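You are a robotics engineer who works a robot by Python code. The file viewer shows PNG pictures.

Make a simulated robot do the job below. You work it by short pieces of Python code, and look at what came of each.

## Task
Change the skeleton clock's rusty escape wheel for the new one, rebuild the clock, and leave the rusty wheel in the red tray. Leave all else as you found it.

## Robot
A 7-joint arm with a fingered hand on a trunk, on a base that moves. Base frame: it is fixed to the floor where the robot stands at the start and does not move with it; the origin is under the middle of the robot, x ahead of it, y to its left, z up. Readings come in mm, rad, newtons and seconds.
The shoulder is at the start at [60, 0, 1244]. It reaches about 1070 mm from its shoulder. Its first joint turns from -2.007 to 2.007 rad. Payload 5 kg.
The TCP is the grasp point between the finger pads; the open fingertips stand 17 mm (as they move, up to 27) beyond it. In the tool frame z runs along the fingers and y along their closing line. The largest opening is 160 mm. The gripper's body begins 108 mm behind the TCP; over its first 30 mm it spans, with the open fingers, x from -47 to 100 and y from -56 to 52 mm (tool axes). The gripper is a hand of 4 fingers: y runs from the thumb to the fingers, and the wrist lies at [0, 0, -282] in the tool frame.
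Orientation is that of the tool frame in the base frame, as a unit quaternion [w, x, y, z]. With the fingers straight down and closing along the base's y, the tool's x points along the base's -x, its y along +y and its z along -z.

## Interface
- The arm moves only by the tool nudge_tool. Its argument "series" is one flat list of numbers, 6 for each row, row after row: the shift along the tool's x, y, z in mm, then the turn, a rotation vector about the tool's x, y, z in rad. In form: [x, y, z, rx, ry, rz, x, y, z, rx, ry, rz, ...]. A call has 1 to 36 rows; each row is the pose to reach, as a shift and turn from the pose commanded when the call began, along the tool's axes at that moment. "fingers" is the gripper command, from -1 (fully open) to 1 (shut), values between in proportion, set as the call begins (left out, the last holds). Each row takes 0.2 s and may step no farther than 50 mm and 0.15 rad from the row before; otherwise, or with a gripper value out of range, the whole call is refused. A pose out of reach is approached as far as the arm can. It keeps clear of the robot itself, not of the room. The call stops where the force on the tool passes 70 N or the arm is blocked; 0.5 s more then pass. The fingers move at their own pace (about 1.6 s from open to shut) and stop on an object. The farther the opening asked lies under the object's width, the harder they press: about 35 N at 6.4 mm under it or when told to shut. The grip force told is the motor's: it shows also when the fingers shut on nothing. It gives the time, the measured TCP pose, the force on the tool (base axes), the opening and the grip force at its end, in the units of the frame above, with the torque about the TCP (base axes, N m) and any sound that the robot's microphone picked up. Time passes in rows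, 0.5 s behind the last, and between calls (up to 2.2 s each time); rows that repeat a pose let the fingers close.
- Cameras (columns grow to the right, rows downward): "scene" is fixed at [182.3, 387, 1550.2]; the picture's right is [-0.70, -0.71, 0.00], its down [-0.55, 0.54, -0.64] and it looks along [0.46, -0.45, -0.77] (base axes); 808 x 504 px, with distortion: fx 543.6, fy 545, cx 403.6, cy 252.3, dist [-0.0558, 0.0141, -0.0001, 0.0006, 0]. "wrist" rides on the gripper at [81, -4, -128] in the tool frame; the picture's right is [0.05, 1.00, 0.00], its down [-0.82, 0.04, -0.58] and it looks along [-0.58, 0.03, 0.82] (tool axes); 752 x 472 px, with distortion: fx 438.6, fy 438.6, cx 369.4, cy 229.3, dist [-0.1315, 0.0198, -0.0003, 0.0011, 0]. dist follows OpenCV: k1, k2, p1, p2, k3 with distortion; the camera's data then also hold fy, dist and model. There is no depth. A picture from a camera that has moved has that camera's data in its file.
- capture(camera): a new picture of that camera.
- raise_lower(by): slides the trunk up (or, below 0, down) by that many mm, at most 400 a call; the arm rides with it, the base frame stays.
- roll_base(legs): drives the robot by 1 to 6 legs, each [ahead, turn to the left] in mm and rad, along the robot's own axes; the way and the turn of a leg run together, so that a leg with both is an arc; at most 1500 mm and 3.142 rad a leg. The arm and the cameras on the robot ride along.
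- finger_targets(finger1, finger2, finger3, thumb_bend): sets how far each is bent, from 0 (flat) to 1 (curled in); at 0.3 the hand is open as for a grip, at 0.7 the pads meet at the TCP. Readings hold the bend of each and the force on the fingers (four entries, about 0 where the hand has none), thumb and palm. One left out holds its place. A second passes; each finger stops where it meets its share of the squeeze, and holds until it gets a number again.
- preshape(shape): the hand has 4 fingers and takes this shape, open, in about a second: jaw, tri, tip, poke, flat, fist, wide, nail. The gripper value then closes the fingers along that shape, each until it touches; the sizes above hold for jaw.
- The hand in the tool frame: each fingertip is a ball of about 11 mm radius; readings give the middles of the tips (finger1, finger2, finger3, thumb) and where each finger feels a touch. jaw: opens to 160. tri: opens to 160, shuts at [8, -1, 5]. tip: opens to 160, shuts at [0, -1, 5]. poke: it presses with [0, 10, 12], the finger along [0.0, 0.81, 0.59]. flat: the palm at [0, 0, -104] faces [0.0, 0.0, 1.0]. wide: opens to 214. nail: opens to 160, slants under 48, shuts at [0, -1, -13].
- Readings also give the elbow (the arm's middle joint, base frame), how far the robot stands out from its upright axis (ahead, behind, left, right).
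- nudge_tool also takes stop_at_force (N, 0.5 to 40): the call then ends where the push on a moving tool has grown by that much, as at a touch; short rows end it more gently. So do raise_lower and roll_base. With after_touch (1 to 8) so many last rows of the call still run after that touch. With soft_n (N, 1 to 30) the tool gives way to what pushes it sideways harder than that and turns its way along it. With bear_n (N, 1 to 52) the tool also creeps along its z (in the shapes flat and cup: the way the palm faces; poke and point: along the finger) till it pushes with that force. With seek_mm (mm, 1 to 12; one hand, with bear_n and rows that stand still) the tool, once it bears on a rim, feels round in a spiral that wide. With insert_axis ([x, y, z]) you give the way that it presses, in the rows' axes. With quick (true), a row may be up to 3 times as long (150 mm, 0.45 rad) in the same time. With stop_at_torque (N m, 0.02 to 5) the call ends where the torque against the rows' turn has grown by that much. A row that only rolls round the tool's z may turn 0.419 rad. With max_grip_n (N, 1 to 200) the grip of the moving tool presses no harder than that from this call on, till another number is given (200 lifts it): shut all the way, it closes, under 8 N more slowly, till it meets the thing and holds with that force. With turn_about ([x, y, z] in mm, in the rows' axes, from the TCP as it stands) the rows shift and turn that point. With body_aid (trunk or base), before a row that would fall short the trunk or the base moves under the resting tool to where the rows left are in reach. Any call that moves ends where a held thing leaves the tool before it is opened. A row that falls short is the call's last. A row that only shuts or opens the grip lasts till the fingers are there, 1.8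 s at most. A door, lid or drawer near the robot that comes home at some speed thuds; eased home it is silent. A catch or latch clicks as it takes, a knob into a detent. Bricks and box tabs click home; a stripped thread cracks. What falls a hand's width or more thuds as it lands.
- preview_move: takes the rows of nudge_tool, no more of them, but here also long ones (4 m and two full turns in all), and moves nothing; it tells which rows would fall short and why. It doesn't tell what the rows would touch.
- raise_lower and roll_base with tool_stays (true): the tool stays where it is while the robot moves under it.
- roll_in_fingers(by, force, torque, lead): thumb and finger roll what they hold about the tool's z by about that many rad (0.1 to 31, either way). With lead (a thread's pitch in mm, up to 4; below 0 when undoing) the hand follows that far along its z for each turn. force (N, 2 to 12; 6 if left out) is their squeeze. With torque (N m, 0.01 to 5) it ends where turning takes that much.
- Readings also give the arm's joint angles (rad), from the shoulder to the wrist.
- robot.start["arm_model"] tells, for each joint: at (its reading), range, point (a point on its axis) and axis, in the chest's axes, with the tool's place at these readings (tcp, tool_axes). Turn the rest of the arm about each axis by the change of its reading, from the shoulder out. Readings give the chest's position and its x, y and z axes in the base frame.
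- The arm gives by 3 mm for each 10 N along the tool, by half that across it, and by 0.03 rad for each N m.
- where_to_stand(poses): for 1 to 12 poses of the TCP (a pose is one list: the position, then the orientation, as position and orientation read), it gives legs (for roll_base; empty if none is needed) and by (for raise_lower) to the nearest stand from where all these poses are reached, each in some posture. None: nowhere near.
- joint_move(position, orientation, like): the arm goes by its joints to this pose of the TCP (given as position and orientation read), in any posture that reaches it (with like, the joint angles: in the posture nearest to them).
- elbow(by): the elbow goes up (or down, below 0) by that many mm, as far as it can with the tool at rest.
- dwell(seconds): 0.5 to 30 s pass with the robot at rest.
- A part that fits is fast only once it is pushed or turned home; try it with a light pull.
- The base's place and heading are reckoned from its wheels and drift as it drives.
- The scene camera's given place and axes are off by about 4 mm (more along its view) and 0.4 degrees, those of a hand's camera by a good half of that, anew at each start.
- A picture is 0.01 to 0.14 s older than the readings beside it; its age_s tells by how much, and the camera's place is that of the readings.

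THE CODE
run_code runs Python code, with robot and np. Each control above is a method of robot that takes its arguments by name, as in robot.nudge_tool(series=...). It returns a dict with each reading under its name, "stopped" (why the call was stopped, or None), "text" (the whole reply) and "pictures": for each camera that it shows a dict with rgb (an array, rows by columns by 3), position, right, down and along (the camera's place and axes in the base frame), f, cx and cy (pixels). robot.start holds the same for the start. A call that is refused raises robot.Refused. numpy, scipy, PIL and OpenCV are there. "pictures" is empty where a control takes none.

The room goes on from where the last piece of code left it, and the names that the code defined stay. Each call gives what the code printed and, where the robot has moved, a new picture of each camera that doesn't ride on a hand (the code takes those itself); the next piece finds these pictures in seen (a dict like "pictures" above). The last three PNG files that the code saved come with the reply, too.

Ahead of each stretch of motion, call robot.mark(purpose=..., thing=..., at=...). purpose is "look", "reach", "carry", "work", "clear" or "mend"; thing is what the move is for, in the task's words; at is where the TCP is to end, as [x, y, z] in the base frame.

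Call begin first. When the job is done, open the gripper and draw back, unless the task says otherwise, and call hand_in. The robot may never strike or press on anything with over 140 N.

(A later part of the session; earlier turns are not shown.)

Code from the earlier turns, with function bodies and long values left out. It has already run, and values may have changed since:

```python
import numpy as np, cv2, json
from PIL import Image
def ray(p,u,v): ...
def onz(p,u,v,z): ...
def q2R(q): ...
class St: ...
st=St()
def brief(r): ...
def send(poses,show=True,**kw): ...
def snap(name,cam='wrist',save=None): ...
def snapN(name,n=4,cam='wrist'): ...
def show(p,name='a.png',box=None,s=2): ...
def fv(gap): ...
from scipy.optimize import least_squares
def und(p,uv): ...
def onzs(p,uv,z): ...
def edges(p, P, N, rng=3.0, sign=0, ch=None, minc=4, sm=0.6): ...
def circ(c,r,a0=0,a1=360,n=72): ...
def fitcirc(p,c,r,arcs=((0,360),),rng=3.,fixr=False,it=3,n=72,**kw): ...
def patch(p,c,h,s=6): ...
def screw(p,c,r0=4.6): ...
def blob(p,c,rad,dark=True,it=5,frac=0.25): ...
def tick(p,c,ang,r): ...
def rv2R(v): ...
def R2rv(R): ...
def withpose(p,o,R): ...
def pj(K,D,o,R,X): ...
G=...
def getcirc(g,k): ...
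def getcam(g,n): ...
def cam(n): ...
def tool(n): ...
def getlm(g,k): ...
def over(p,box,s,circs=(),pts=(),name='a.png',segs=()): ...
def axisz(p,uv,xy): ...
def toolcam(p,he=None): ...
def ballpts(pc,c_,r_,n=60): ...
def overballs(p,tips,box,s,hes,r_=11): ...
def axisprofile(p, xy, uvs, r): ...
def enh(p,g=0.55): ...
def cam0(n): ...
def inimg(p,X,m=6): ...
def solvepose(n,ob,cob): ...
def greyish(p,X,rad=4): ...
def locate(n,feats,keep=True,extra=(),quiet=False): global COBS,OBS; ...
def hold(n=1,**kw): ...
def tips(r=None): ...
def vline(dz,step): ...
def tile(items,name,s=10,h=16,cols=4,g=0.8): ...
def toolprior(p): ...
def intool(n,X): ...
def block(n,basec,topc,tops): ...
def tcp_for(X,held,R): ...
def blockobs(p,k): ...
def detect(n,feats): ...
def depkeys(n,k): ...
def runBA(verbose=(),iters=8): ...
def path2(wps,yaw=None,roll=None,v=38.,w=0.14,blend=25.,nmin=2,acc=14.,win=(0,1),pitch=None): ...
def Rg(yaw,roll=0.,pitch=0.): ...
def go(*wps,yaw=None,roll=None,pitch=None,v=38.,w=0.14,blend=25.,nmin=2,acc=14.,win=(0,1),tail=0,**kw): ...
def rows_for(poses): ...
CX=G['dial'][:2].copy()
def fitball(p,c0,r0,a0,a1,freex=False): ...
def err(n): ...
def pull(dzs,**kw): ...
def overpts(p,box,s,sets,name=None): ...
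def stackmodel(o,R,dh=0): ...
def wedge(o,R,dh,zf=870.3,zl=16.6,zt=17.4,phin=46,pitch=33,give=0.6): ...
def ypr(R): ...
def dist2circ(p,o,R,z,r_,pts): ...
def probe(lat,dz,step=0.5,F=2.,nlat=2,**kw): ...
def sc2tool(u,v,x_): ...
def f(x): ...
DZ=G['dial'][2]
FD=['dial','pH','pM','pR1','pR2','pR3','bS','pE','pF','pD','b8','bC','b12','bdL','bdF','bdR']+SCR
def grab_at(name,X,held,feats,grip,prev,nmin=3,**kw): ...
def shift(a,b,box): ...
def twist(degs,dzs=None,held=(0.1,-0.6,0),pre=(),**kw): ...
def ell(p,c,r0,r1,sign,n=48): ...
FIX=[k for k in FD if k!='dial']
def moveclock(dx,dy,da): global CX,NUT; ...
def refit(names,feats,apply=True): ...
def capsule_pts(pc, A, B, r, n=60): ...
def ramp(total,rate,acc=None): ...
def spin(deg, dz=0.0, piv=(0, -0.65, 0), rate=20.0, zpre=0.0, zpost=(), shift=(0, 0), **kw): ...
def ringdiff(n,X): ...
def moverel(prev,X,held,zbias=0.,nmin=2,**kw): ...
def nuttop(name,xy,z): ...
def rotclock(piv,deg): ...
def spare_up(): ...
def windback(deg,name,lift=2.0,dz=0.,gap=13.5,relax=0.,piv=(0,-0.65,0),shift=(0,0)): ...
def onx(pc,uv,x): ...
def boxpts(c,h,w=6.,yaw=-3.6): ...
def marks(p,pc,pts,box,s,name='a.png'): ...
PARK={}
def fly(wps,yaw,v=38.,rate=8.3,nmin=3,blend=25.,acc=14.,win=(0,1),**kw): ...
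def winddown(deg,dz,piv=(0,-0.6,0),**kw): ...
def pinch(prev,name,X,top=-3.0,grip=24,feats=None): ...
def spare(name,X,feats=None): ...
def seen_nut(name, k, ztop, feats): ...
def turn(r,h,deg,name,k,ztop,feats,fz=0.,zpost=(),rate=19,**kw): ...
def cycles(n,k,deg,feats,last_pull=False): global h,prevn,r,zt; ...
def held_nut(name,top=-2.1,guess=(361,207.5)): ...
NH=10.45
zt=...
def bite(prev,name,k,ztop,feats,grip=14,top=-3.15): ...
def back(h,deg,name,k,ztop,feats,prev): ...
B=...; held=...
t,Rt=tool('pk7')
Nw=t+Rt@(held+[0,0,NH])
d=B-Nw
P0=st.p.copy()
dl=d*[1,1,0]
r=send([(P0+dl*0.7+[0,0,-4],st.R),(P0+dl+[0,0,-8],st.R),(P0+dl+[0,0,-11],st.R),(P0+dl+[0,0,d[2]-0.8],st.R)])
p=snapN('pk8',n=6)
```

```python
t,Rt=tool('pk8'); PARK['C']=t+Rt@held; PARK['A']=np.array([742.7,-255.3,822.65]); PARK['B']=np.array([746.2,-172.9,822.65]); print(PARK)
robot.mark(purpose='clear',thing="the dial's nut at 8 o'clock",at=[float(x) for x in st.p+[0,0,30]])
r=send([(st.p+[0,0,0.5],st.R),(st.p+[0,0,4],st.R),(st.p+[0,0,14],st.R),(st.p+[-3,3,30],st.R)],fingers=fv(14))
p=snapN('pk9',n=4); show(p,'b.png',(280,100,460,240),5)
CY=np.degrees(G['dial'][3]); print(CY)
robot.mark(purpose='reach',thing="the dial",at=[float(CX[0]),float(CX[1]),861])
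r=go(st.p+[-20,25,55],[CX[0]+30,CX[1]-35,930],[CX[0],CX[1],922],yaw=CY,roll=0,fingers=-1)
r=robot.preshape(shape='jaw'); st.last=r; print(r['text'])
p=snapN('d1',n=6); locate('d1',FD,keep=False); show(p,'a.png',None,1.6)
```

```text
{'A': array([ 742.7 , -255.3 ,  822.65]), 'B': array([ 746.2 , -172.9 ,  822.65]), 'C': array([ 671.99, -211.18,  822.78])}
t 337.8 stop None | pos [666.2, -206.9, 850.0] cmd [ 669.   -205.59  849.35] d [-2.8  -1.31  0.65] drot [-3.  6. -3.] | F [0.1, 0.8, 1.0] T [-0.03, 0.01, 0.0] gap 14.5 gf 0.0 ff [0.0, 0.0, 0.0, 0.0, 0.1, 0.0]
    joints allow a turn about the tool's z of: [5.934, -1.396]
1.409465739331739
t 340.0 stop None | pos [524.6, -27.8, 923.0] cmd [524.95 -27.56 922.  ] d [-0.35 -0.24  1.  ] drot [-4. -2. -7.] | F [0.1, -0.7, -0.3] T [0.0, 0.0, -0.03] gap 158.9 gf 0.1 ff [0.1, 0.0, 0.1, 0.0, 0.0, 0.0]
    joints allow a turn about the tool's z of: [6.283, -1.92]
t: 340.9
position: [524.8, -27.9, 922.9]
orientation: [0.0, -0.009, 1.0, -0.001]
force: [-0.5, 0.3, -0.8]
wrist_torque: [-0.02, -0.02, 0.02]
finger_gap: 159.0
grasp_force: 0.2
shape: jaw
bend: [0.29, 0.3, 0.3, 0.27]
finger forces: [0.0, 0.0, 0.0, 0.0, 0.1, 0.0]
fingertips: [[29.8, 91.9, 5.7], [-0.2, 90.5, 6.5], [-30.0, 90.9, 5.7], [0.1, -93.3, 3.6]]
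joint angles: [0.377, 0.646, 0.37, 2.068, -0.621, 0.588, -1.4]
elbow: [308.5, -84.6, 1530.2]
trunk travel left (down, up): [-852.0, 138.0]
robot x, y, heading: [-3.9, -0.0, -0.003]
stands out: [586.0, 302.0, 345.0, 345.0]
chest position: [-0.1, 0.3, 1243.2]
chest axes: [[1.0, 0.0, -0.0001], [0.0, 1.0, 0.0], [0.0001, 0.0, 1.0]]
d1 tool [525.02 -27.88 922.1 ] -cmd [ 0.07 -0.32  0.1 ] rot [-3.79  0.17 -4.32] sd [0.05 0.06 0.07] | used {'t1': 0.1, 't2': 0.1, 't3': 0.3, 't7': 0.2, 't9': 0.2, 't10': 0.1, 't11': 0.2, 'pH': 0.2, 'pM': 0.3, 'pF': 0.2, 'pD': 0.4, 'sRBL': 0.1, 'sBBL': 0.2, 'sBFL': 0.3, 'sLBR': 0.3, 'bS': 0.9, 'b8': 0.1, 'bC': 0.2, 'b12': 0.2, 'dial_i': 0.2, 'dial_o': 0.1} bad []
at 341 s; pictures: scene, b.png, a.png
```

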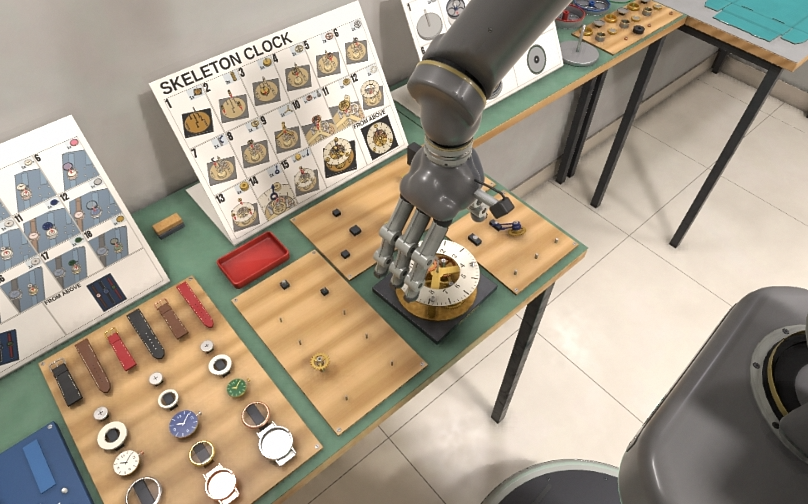

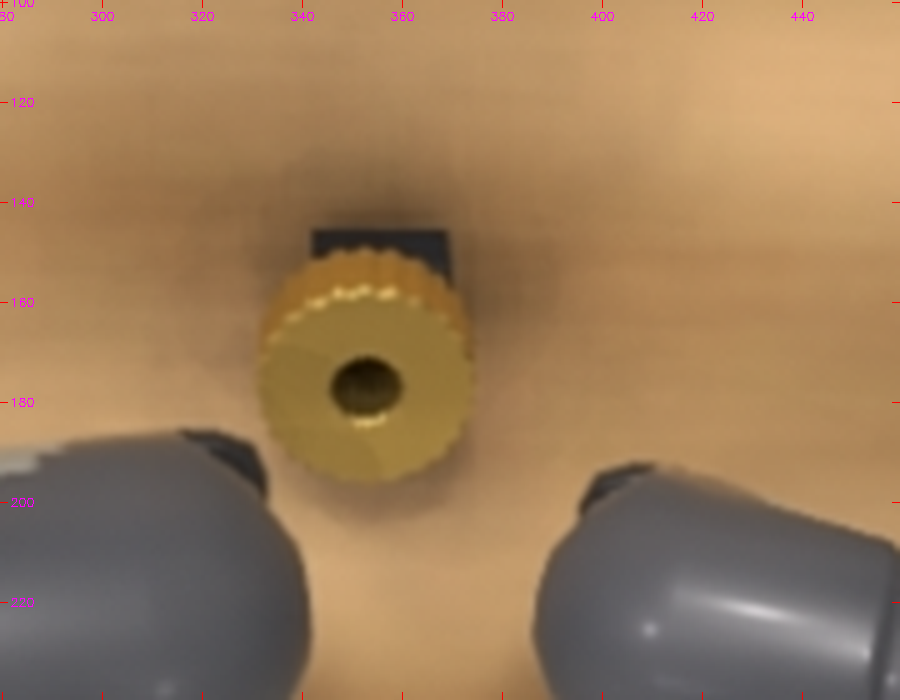

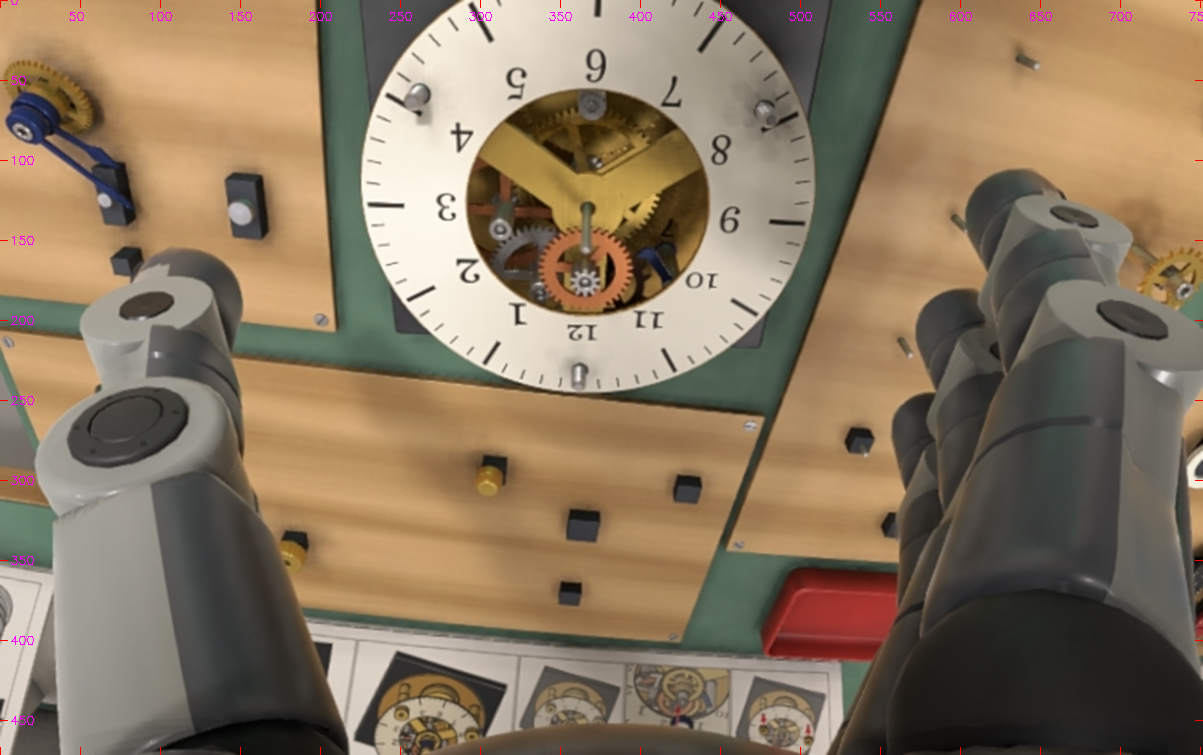

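```python
pc=toolcam(p)
for nm,uv,x in (('tIP',(91,190),14),('tIP',(91,190),15),('tMP',(78,262),16),('fDIP',(671,135),42),('fDIP',(671,135),41),('fPIP',(707,199),43)): print(nm,onx(pc,uv,x))
for n in ('c2','c3','m1','r1','card'):
    rd=st.pics[n].get('read',{}); print(n,rd.get('shape'),rd.get('finger_gap'),rd.get('fingertips'))
print([(l[2]['finger_gap'],l[2]['shape'],l[2]['fingertips'][1],l[2]['fingertips'][3]) for l in st.log[:5]])
I=np.hstack([enh(show(p,None,(40,130,190,260),5)) if False else show(p,None,(30,130,180,260),5),show(p,None,(580,90,730,220),5)]); Image.fromarray(I).save('a.png')
```

```text
tIP [ 14.   -85.73 -20.38]
tIP [ 15.   -84.52 -22.  ]
tMP [ 16.   -69.12 -56.5 ]
fDIP [ 42.    85.07 -22.4 ]
fDIP [ 41.    87.22 -19.72]
fPIP [ 43.    69.66 -60.15]
c2 nail 52.6 [[30.1, 125.2, -15.1], [0.1, 27.7, -11.2], [-29.5, 124.9, -14.6], [-0.3, -48.9, 3.3]]
c3 tip 30.8 [[30.0, 119.7, -10.7], [0.0, 15.6, 3.7], [-30.0, 119.8, -10.8], [-0.3, -28.4, 3.6]]
m1 tip 25.8 [[30.0, 125.3, -14.6], [-0.4, 23.8, 5.1], [-29.4, 123.2, -13.6], [0.4, -25.3, 3.9]]
r1 tip 18.1 [[29.9, 123.9, -14.8], [-0.3, 19.3, 6.4], [-30.7, 122.6, -11.9], [0.3, -22.0, 4.4]]
card jaw 159.9 [[29.8, 90.9, 5.0], [0.0, 90.3, 7.1], [-30.0, 90.0, 5.6], [-0.1, -91.7, 4.0]]
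[(159.9, 'jaw', [0.0, 90.3, 7.1], [-0.1, -91.7, 4.0]), (159.9, 'jaw', [0.0, 90.3, 7.1], [-0.1, -91.7, 4.0]), (52.6, 'nail', [0.1, 27.7, -11.2], [-0.3, -48.9, 3.3]), (30.8, 'tip', [0.0, 15.6, 3.7], [-0.3, -28.4, 3.6]), (27.4, 'tip', [-0.4, 23.5, 5.6], [0.9, -24.5, 3.4])]
at 341 s; pictures: a.png
```

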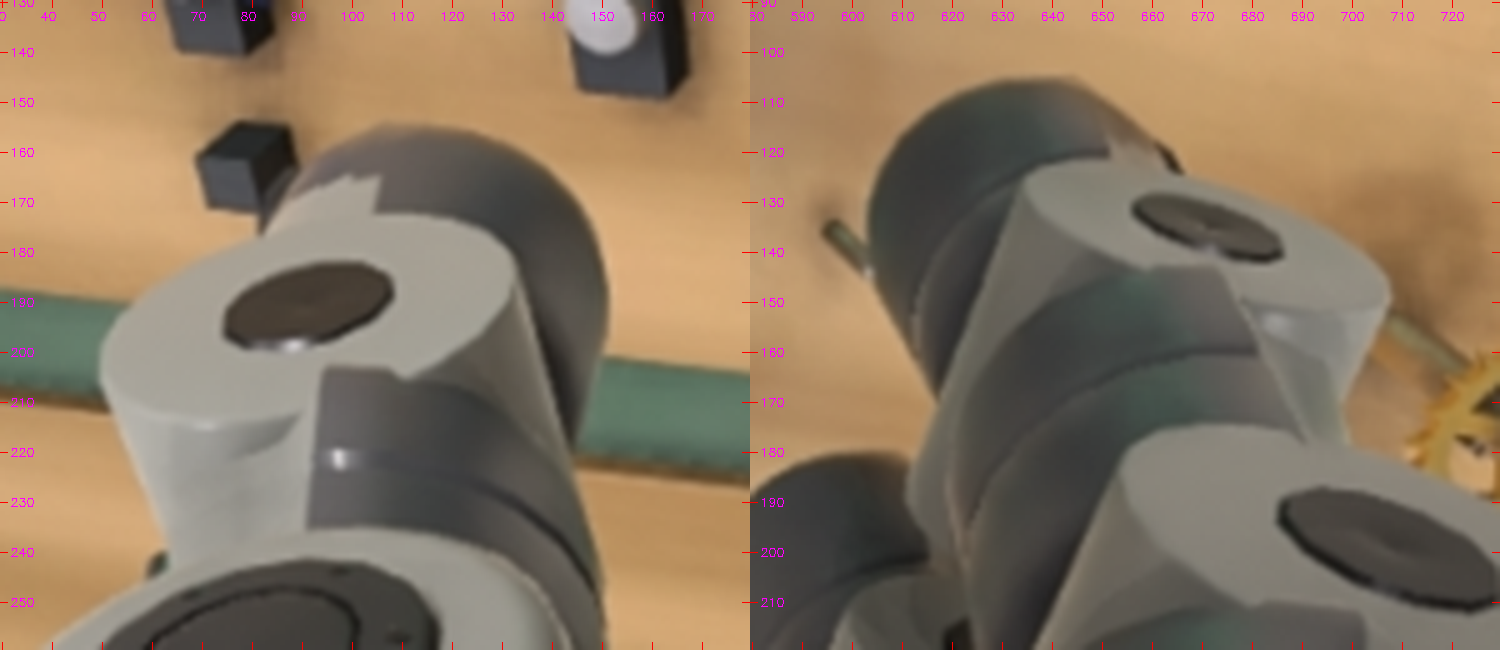

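```python
t,Rt=tool('d1'); Xd=np.r_[CX,DZ]; d=tcp_for(Xd,[0,-1.0,0.5],Rt)-t; print(d)
r=go(st.p+d+[0,0,-0.3],fingers=fv(152),acc=10); print(r['fingertips'])
p=snapN('d2',n=6); locate('d2',FD,keep=False); print(intool('d2',Xd)); show(p,'a.png',None,1.6)
```

```text
[ -0.09   1.32 -63.62]
t 342.4 stop None | pos [524.1, -26.4, 856.4] cmd [524.86 -26.24 858.08] d [-0.76 -0.16 -1.68] drot [-2.  4. -5.] | F [-0.1, -0.4, 0.8] T [0.04, -0.02, 0.01] gap 152.0 gf 0.1 ff [0.0, 0.0, 0.1, 0.1, 0.0, 0.0]
    joints allow a turn about the tool's z of: [5.934, -2.094]
[[29.5, 86.2, 6.1], [0.1, 87.2, 7.1], [-30.1, 87.7, 7.3], [0.2, -88.2, 3.9]]
d2 tool [523.65 -26.35 857.98] -cmd [-1.2  -0.11 -0.1 ] rot [-2.59  5.06 -3.38] sd [0.03 0.02 0.04] | used {'t1': 0.2, 't2': 0.9, 't3': 0.7, 't5': 0.1, 't6': 0.1, 't7': 0.8, 't9': 0.7, 't10': 0.1, 't11': 0.2, 'pD': 0.9, 'sRBL': 0.2, 'sBFL': 0.4, 'sLBR': 0.4, 'b8': 0.0, 'bC': 0.2, 'b12': 0.2, 'dial_i': 0.3, 'dial_o': 0.2} bad ['pF']
[-1.27 -1.24 -0.01]
at 342 s; pictures: scene, a.png
```

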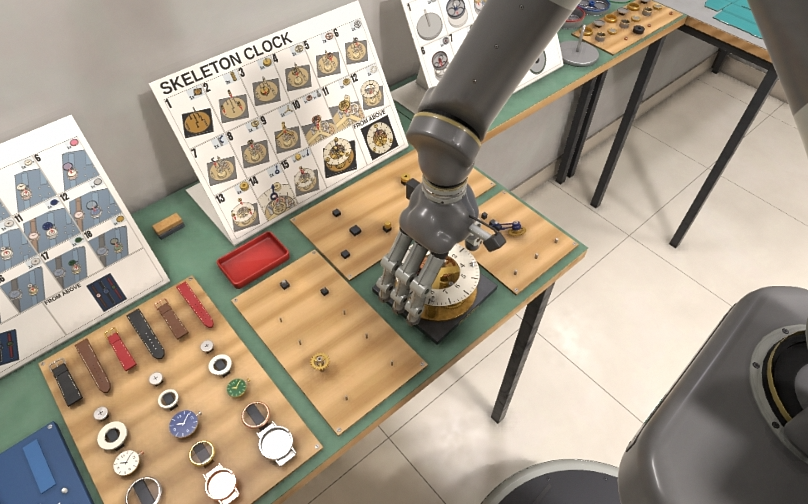

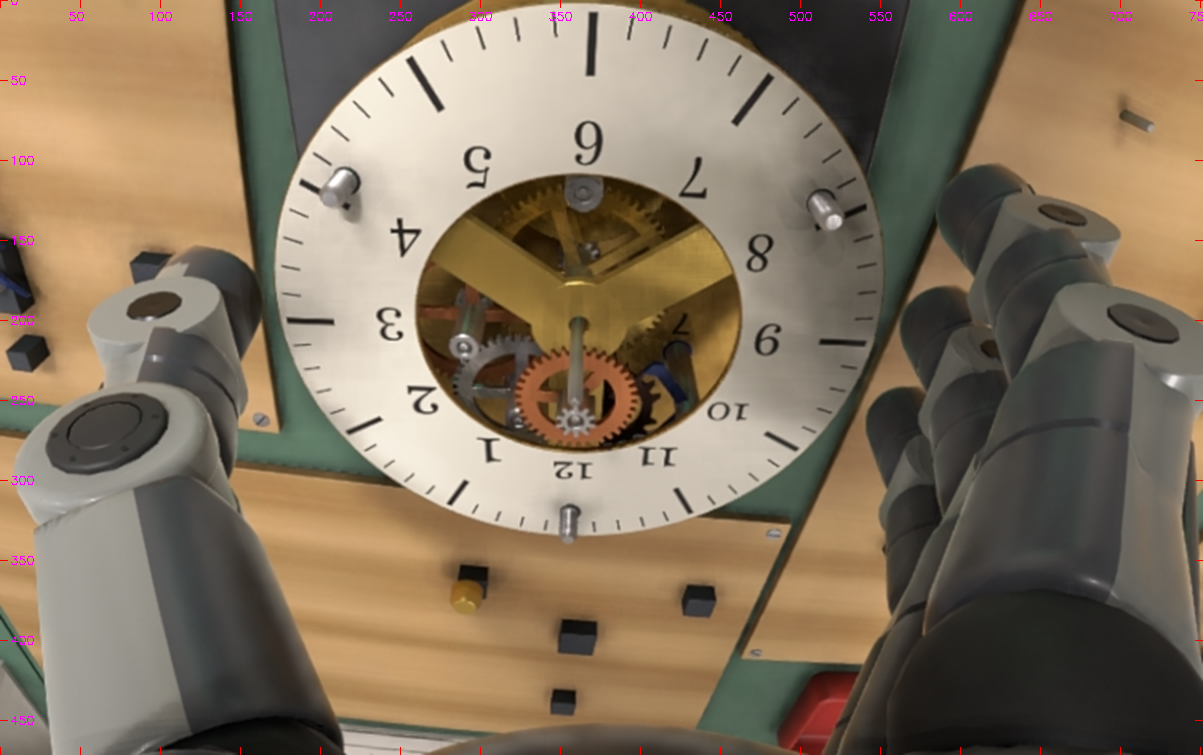

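```python
r=send([(st.p+[0.8,0,0.6],st.R)]*4,fingers=1,max_grip_n=18); print(r['fingertips'])
p=snapN('d3',n=8); refit(['d3'],FD); print(tool('d3')[0],err('d3'),intool('d3',np.r_[CX,DZ])); show(p,'a.png',None,1.6)
```

```text
t 343.7 stop None | pos [526.4, -26.4, 858.9] cmd [525.66 -26.24 858.68] d [ 0.74 -0.16  0.22] drot [-2.  2. -5.] | F [0.1, 0.1, 1.0] T [0.01, 0.09, -0.01] gap 129.3 gf 0.1 ff [0.0, 0.0, 0.0, 0.0, 0.0, 0.1]
    mean force: [0.14, 0.01, 0.1] / joints allow a turn about the tool's z of: [5.934, -2.094]
[[29.4, 70.3, 6.6], [0.1, 74.6, 6.7], [-29.9, 74.3, 7.3], [-0.5, -80.5, 3.9]]
clock d [-0.28 -0.2  -0.55] sd [0.15 0.16 1.08] 
clock d [0. 0. 0.] sd [0.15 0.16 1.07] {('d3', 't1'): 0.1, ('d3', 't2'): 0.2, ('d3', 't3'): 15.3, ('d3', 't5'): 0.3, ('d3', 't7'): 0.7, ('d3', 't9'): 7.3, ('d3', 't10'): 0.0, ('d3', 't11'): 0.2, ('d3', 'pH'): 2.0, ('d3', 'pD'): 0.3, ('d3', 'sRBL'): 2.5, ('d3', 'sBFL'): 0.2, ('d3', 'sLBR'): 0.0, ('d3', 'b8'): 0.1, ('d3', 'bC'): 0.2, ('d3', 'b12'): 0.2}
[525.54 -26.75 858.7 ] [-0.11 -0.51  0.02] [ 0.9  -0.99  0.72]
at 344 s; pictures: scene, a.png
```

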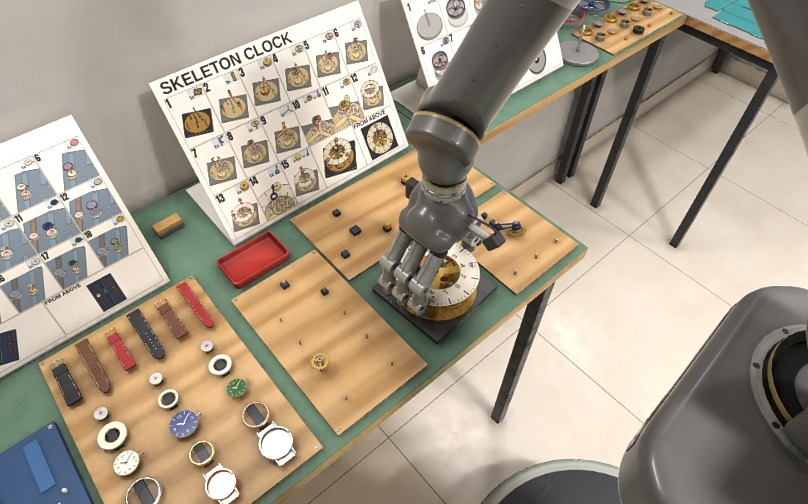

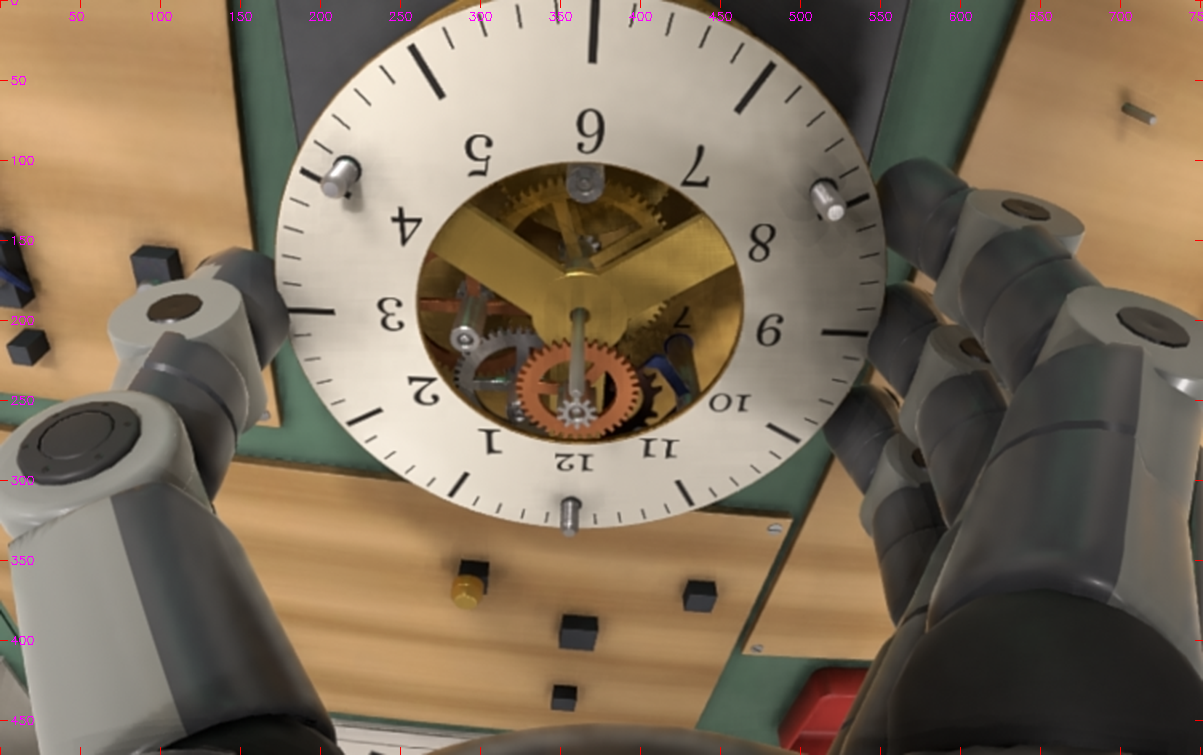

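```python
r=hold(3); print(r['fingertips'])
p=snapN('d4',n=8); locate('d4',FD,keep=False); print(intool('d4',np.r_[CX,DZ])); show(p,'a.png',None,1.6)
```

```text
t 344.9 stop None | pos [526.0, -26.3, 857.3] cmd [525.66 -26.24 858.68] d [ 0.34 -0.06 -1.38] drot [-2.  2. -3.] | F [1.1, -1.8, 0.1] T [-0.04, 0.04, 0.1] gap 122.9 gf 17.8 ff [5.4, 4.5, 5.2, 0.0, 17.2, 0.0]
    mean force: [0.13, -0.27, 0.13] / touch: [[26.2, 62.4, 0.9], [0.9, 67.8, 0.7], [-28.5, 60.7, 1.1], [0.8, -67.8, 1.2]] / joints allow a turn about the tool's z of: [5.934, -2.094]
[[29.6, 69.0, 6.0], [0.1, 74.6, 6.7], [-30.0, 66.7, 5.9], [-0.2, -77.1, 3.8]]
d4 tool [525.51 -27.35 857.79] -cmd [-0.15 -1.11 -0.9 ] rot [-7.42  1.52 -0.99] sd [0.03 0.02 0.05] | used {'t1': 0.1, 't2': 0.1, 't5': 0.2, 't7': 0.8, 't10': 0.5, 't11': 0.3, 'sLBR': 0.7, 'b8': 1.0, 'bC': 0.5, 'b12': 0.5, 'dial_i': 0.3, 'dial_o': 0.4} bad ['t3', 't9', 'pH', 'pE', 'pD', 'sBFL']
[ 0.85 -0.39 -0.19]
at 345 s; pictures: scene, a.png
```

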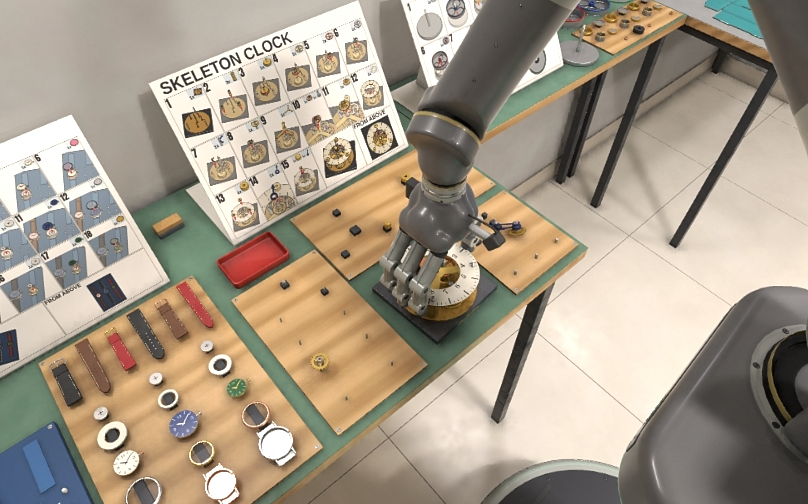

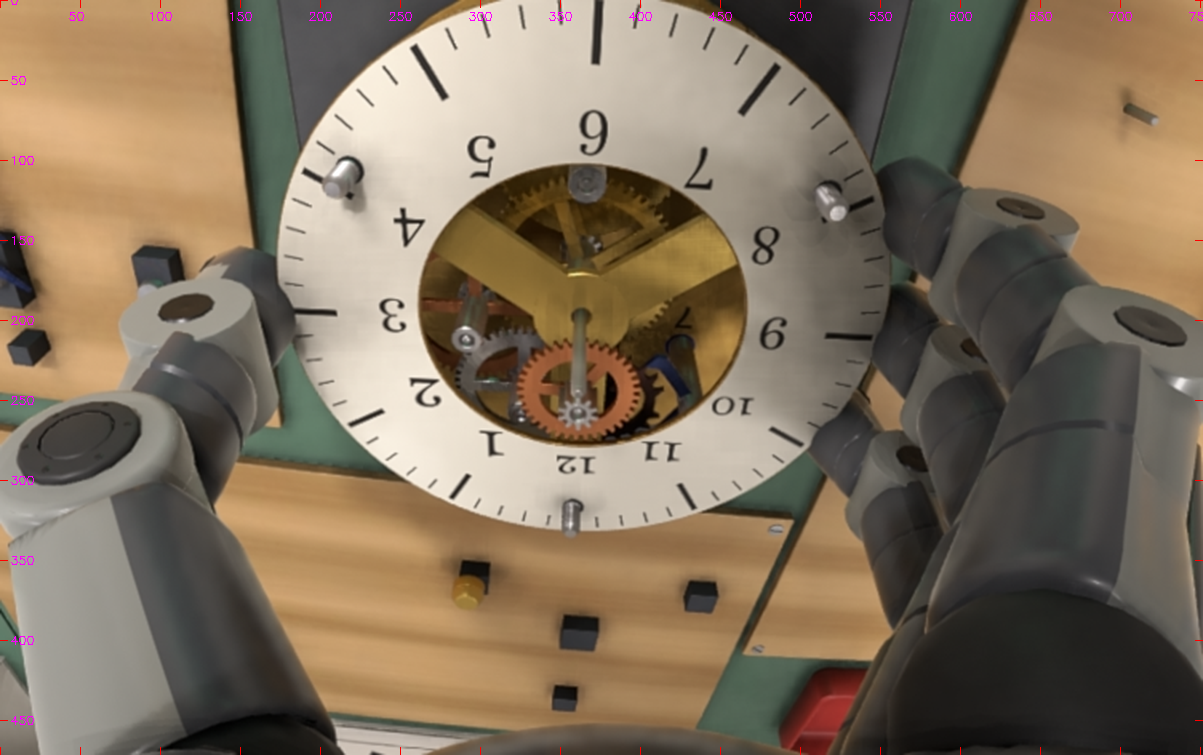

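```python
robot.mark(purpose='carry',thing="the dial",at=[720,-213,824])
r=pull([1,2.5,4.5,7,10,13,16],stop_at_force=6); print(r['fingertips'])
p=snapN('d5',n=8); locate('d5',FIX,keep=False); show(p,'a.png',None,1.6)
```

```text
t 346.6 stop None | pos [523.8, -26.3, 874.6] cmd [525.66 -26.24 874.68] d [-1.86 -0.06 -0.08] drot [-2.  2. -5.] | F [-1.3, -0.9, 0.2] T [0.03, -0.01, -0.03] gap 120.7 gf 17.4 ff [7.4, 4.9, 7.0, 0.1, 19.1, 0.0]
    touch: [[27.6, 61.0, 1.4], [0.1, 68.1, 0.3], [-27.3, 61.0, -0.2], [1.7, -67.7, 1.0]] / joints allow a turn about the tool's z of: [6.109, -1.92]
[[30.0, 68.0, 5.8], [0.1, 74.6, 6.7], [-29.8, 66.6, 5.5], [-0.2, -77.1, 3.8]]
d5 tool [524.26 -26.06 874.62] -cmd [-1.4   0.18 -0.07] rot [-2.54  1.48 -3.89] sd [0.11 0.21 0.13] | used {'pH': 0.4, 'pM': 0.4, 'pD': 0.3, 'sBFL': 0.3, 'sLBR': 0.3, 'bS': 0.2, 'b8': 0.2, 'bC': 0.2, 'b12': 0.1} bad []
at 347 s; pictures: scene, a.png
```

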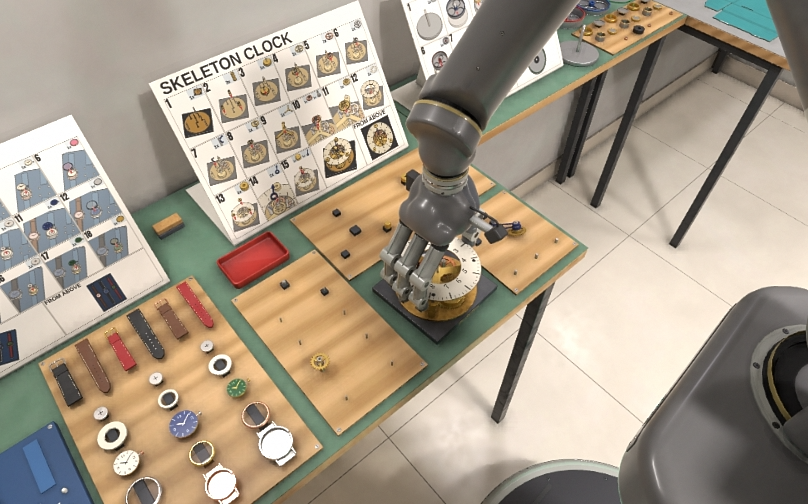

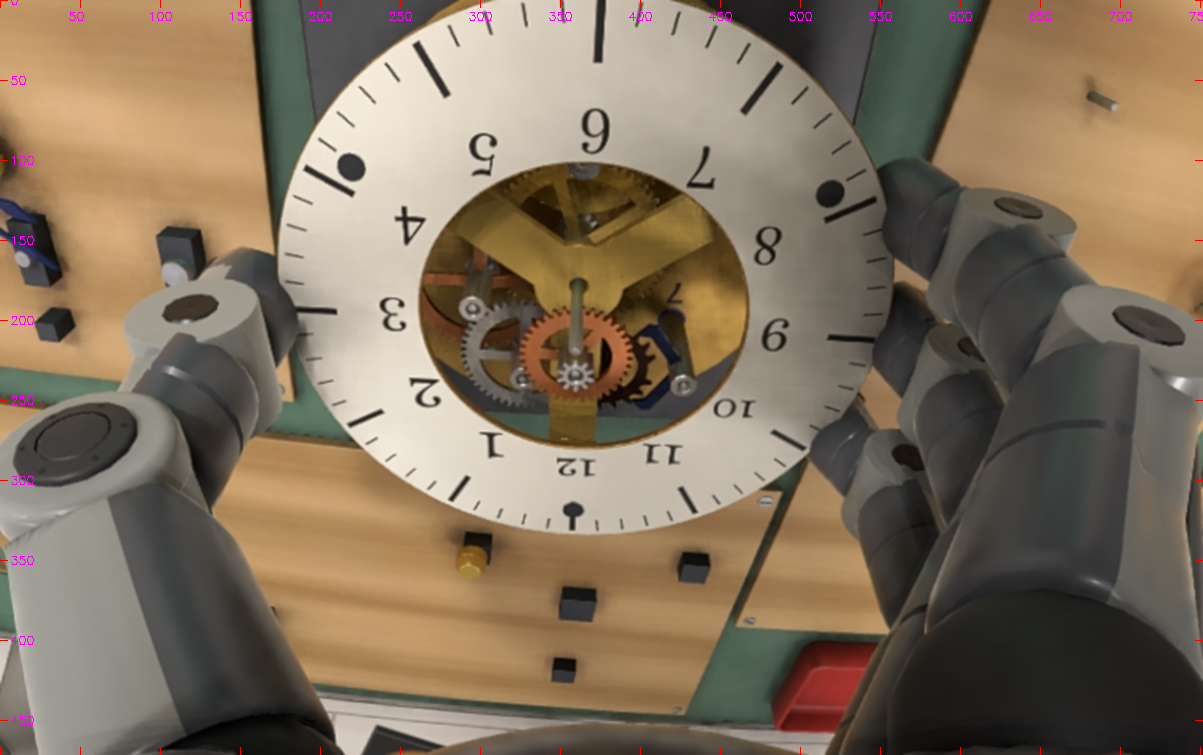

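```python
def fitdial(pc,c0,yaw0,n=3):
    # pose of the dial (top face) from its two rims and hour ticks; pc = picture with a pose; z of the frame may point up or down
    c=np.array(c0,float); E={}
    for kk,rr,sg in (('i',G['dial'][4],1),('o',G['dial'][5],-1)):
        c_,r_,E[kk],q=fitcirc(pc,c,rr,rng=5,sign=sg,n=120,minc=12); print(kk,c_,round(r_,2),q)
    def f(x):
        R=rv2R([x[3],x[4],0]); res=[]
        for kk,rr in (('i',G['dial'][4]),('o',G['dial'][5])):
            D=np.array([ray(pc,u,v)[1] for u,v in E[kk]]); o=np.array(pc['position']); nrm=R[:,2]; t=((x[:3]-o)@nrm)/(D@nrm); res.append(np.linalg.norm(o+D*t[:,None]-x[:3],axis=1)-rr)
        return np.concatenate(res)
    s=least_squares(f,np.r_[c,0,0],loss='cauchy',f_scale=0.15); print('dial',s.x[:3],'tilt',np.degrees(s.x[3:]),'rms',np.median(np.abs(f(s.x)))); return s.x
xd=fitdial(toolcam(p),[0.8,0,-0.5],0); hd=xd[:3]
C=(PARK['A']+PARK['B']+PARK['C'])/3; tg=tcp_for(C+[0,0,1.3+14],hd,st.R)+[1,0.3,0]; print(tg)
r=go(st.p+[0,0,38],[600,-100,915],tg+[-15,15,40],tg,v=34,acc=9)
p=snapN('d6',n=6); locate('d6',FIX,keep=False); xd=fitdial(toolcam(p),hd,0); print([intool('d6',PARK[k]) for k in 'ABC']); show(p,'a.png',None,1.6)
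```

```text
i [ 0.98 -0.09 -0.5 ] 36.62 (112, 120, 0.154)
o [ 0.13  0.57 -0.5 ] 68.22 (49, 83, 0.15)
dial [ 1.31 -0.25 -0.91] tilt [-0.98 -1.03] rms 0.06026276844267642
[ 722.6  -212.54  837.09]
t 349.6 stop None | pos [720.4, -214.2, 835.8] cmd [ 722.6  -212.54  837.09] d [-2.2  -1.66 -1.29] drot [-0.  4. -5.] | F [0.0, -0.1, -1.3] T [0.01, 0.02, 0.03] gap 120.7 gf 18.4 ff [7.3, 4.9, 6.9, 0.0, 18.9, 0.0]
    touch: [[27.8, 61.8, -0.5], [1.7, 68.3, 0.5], [-28.4, 60.9, -2.1], [0.7, -68.3, 1.6]] / joints allow a turn about the tool's z of: [5.934, -1.047]
d6 tool [ 720.44 -214.5   835.73] -cmd [-2.17 -1.95 -1.36] rot [-0.92  4.04 -3.87] sd [0.6 0.6 0.6] | used {} bad []
i [ 1.15 -0.03 -0.91] 36.44 (101, 120, 0.156)
o [ 0.31  0.49 -0.91] 67.82 (53, 89, 0.201)
dial [ 1.17 -0.18 -0.94] tilt [-1.   -0.89] rms 0.060521356605320875
[array([-21.46, -41.25,  13.03]), array([-26.67,  41.06,  12.94]), array([48.32,  4.33, 13.15])]
at 350 s; pictures: scene, a.png
```

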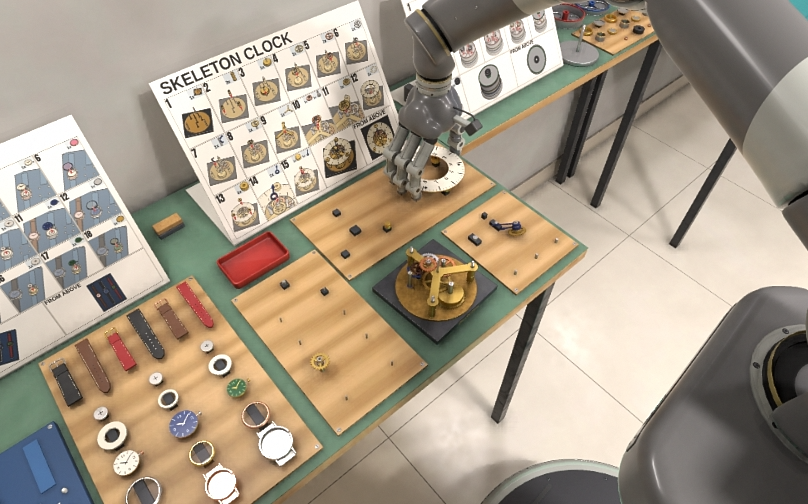

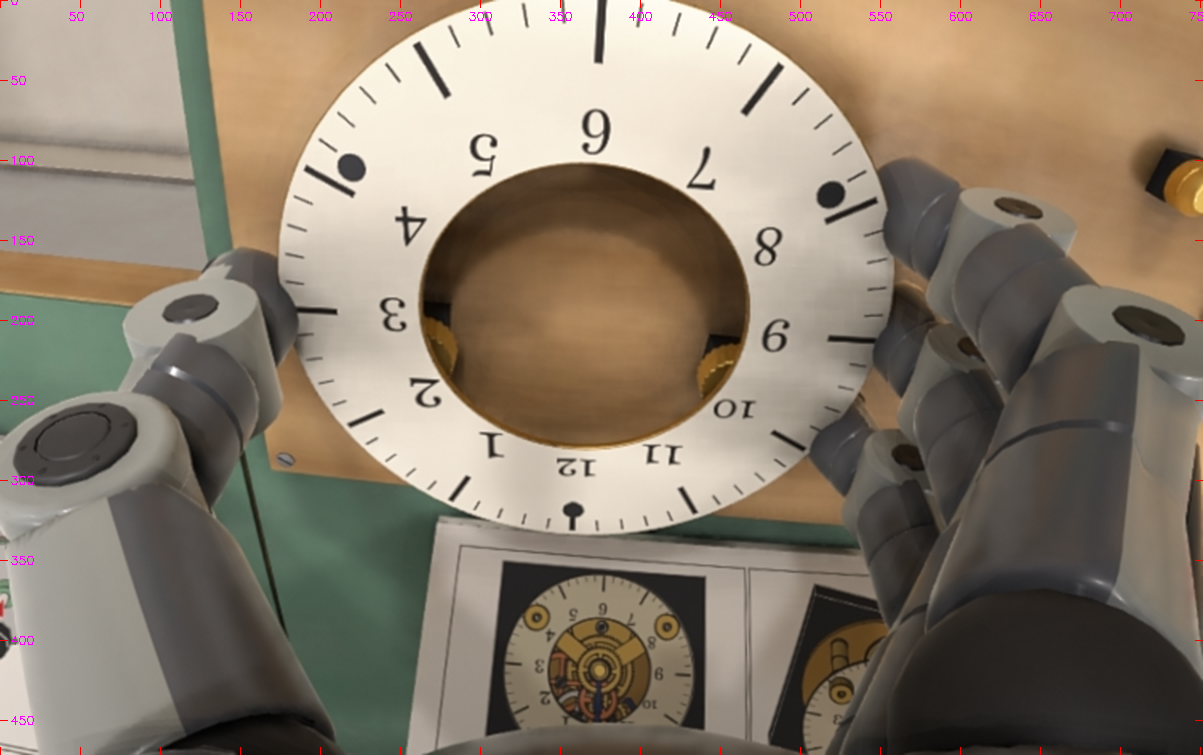

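```python
P0=st.p.copy(); dl=np.array([0.5,1.0,0])
r=send([(P0+dl*0.7+[0,0,-4],st.R),(P0+dl+[0,0,-8],st.R),(P0+dl+[0,0,-11],st.R),(P0+dl+[0,0,-12.4],st.R),(P0+dl+[0,0,-13.2],st.R)])
p=snapN('d7',n=6); xd=fitdial(toolcam(p),hd,0); show(p,'a.png',None,1.6)
```

```text
t 350.7 stop None | pos [720.7, -213.0, 825.8] cmd [ 723.1  -211.54  823.89] d [-2.4  -1.46  1.91] drot [-4.  2. -5.] | F [0.0, 0.2, 1.4] T [-0.07, 0.03, 0.0] gap 120.7 gf 18.2 ff [7.1, 5.0, 7.1, 0.0, 19.0, 0.1]
    touch: [[28.1, 62.1, 0.0], [1.1, 68.1, 0.3], [-27.8, 60.4, -0.4], [1.2, -67.1, 0.8]] / joints allow a turn about the tool's z of: [5.76, -1.222]
i [ 1.07 -0.01 -0.91] 36.48 (105, 120, 0.154)
o [ 0.33  0.39 -0.91] 67.94 (62, 92, 0.173)
dial [ 1.16 -0.14 -1.08] tilt [-0.89 -0.72] rms 0.053726135152246
at 351 s; pictures: scene, a.png
```

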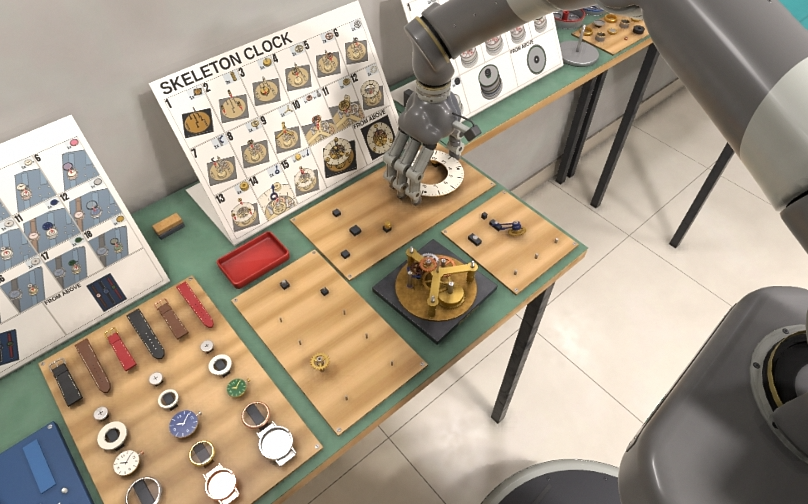

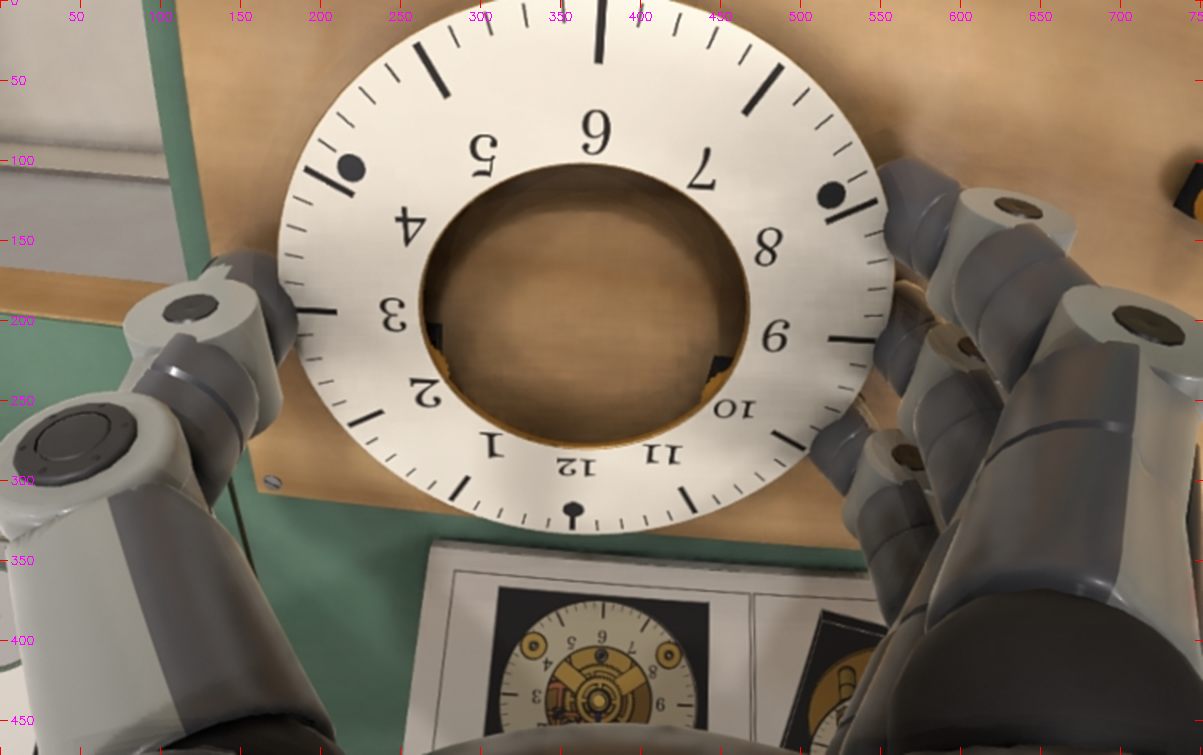

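```python
robot.mark(purpose='clear',thing="the dial",at=[float(x) for x in st.p+[0,0,30]])
DIALPOSE=(st.p.copy(),st.R.copy(),st.yaw)
r=send([(st.p,st.R),(st.p+[0,0,1],st.R),(st.p+[0,0,8],st.R),(st.p+[0,0,20],st.R),(st.p+[-2,2,32],st.R)],fingers=fv(152))
p=snapN('d8',n=6); show(p,'b.png',None,1.3)
ca=G['dial'][3]; ux=np.array([np.cos(ca),np.sin(ca),0]); uy=np.array([-np.sin(ca),np.cos(ca),0])
def L(x,y,z): return np.r_[G['dial'][:2],0]+x*ux+y*uy+[0,0,z]
tg=L(18.5,0,905)
robot.mark(purpose='reach',thing="the bridge",at=[float(x) for x in L(18.5,0,858)])
r=go(st.p+[-25,25,45],tg+[45,-45,20],tg,yaw=np.degrees(ca)+90,fingers=fv(135),win=(0.12,1)); print(r['fingertips'],r['bend'])
p=snapN('g1',n=8); locate('g1',FIX,keep=False); show(p,'a.png',None,1.8)
```

```text
t 353.2 stop None | pos [718.8, -212.0, 855.5] cmd [ 721.1  -209.54  855.89] d [-2.3  -2.46 -0.39] drot [-2.  2. -5.] | F [-0.2, 0.6, -1.1] T [-0.01, -0.02, 0.02] gap 151.7 gf 0.1 ff [0.0, 0.0, 0.1, 0.1, 0.0, 0.0]
    joints allow a turn about the tool's z of: [5.934, -1.222]
t 356.7 stop None | pos [542.1, -27.0, 905.2] cmd [543.16 -27.32 905.  ] d [-1.06  0.32  0.2 ] drot [-3.  3. -1.] | F [-0.5, 0.6, -0.5] T [-0.04, 0.01, -0.04] gap 133.7 gf 0.1 ff [0.0, 0.1, 0.0, 0.1, 0.1, 0.0]
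    joints allow a turn about the tool's z of: [6.283, -0.349]
[[29.5, 78.3, 5.5], [0.5, 78.4, 6.9], [-30.1, 78.2, 6.5], [-0.4, -80.6, 3.9]] [0.36, 0.36, 0.36, 0.37]
g1 tool [542.59 -28.23 905.98] -cmd [-0.57 -0.91  0.98] rot [-3.31  3.47 -3.6 ] sd [0.29 0.24 0.26] | used {'sBFL': 0.1, 'sLFR': 0.2, 'bC': 0.2} bad ['pF', 'pD']
at 357 s; pictures: scene, b.png, a.png
```

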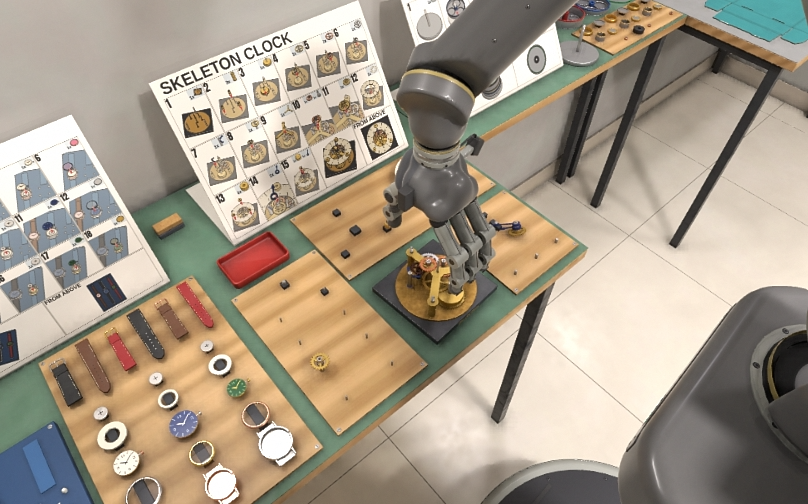

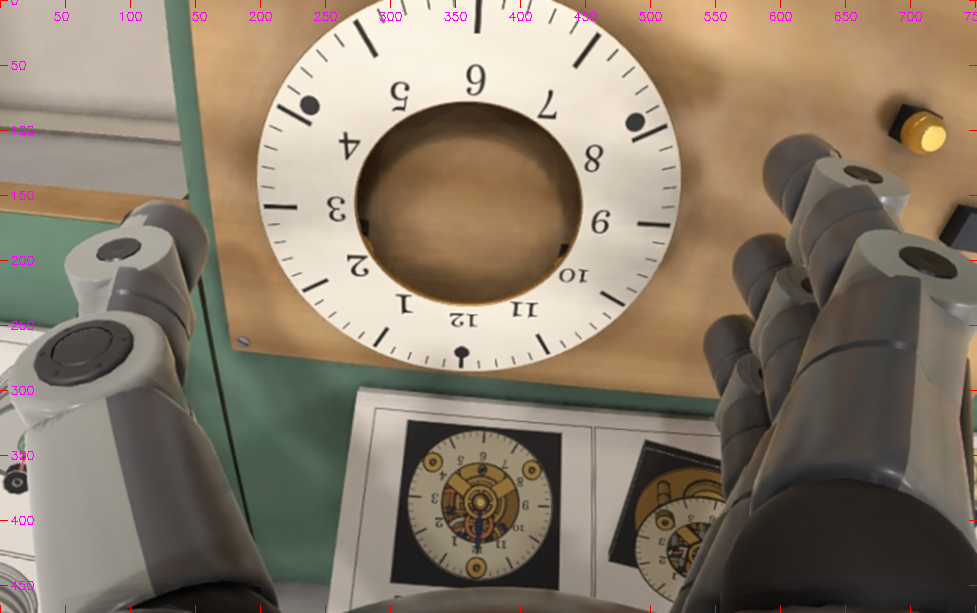

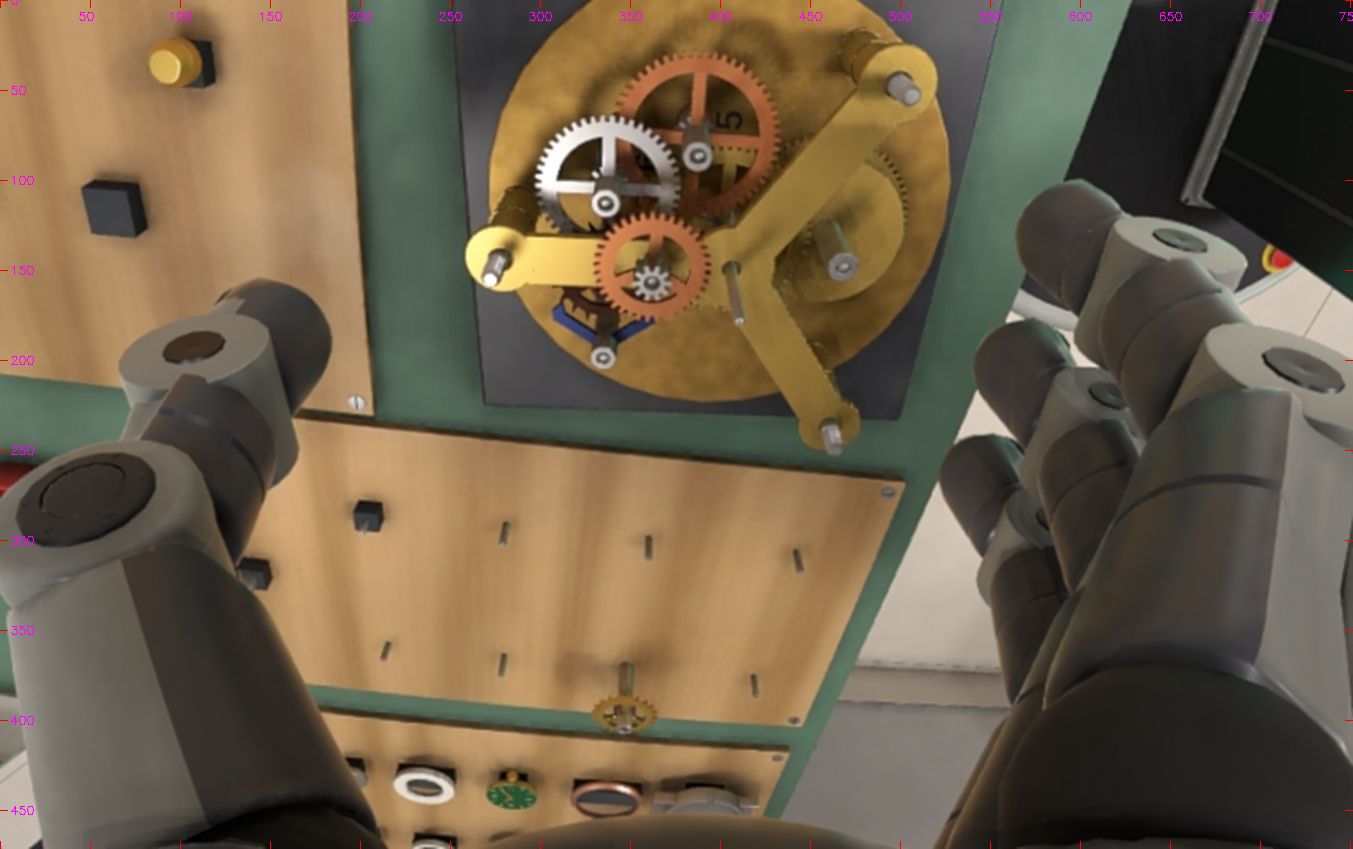

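```python
p=snapN('g1',n=16); locate('g1',FIX,keep=False)
show(p,'a.png',(245,10,535,265),5)
s=snapN('s12',n=12,cam='scene'); show(s,'b.png',(385,235,490,335),10)
```

```text
g1 tool [542.59 -28.22 905.97] -cmd [-0.57 -0.9   0.97] rot [-3.3   3.47 -3.64] sd [0.29 0.24 0.26] | used {'sBFL': 0.1, 'sLFR': 0.1, 'bC': 0.2} bad ['pF', 'pD']
at 357 s; pictures: a.png, b.png
```

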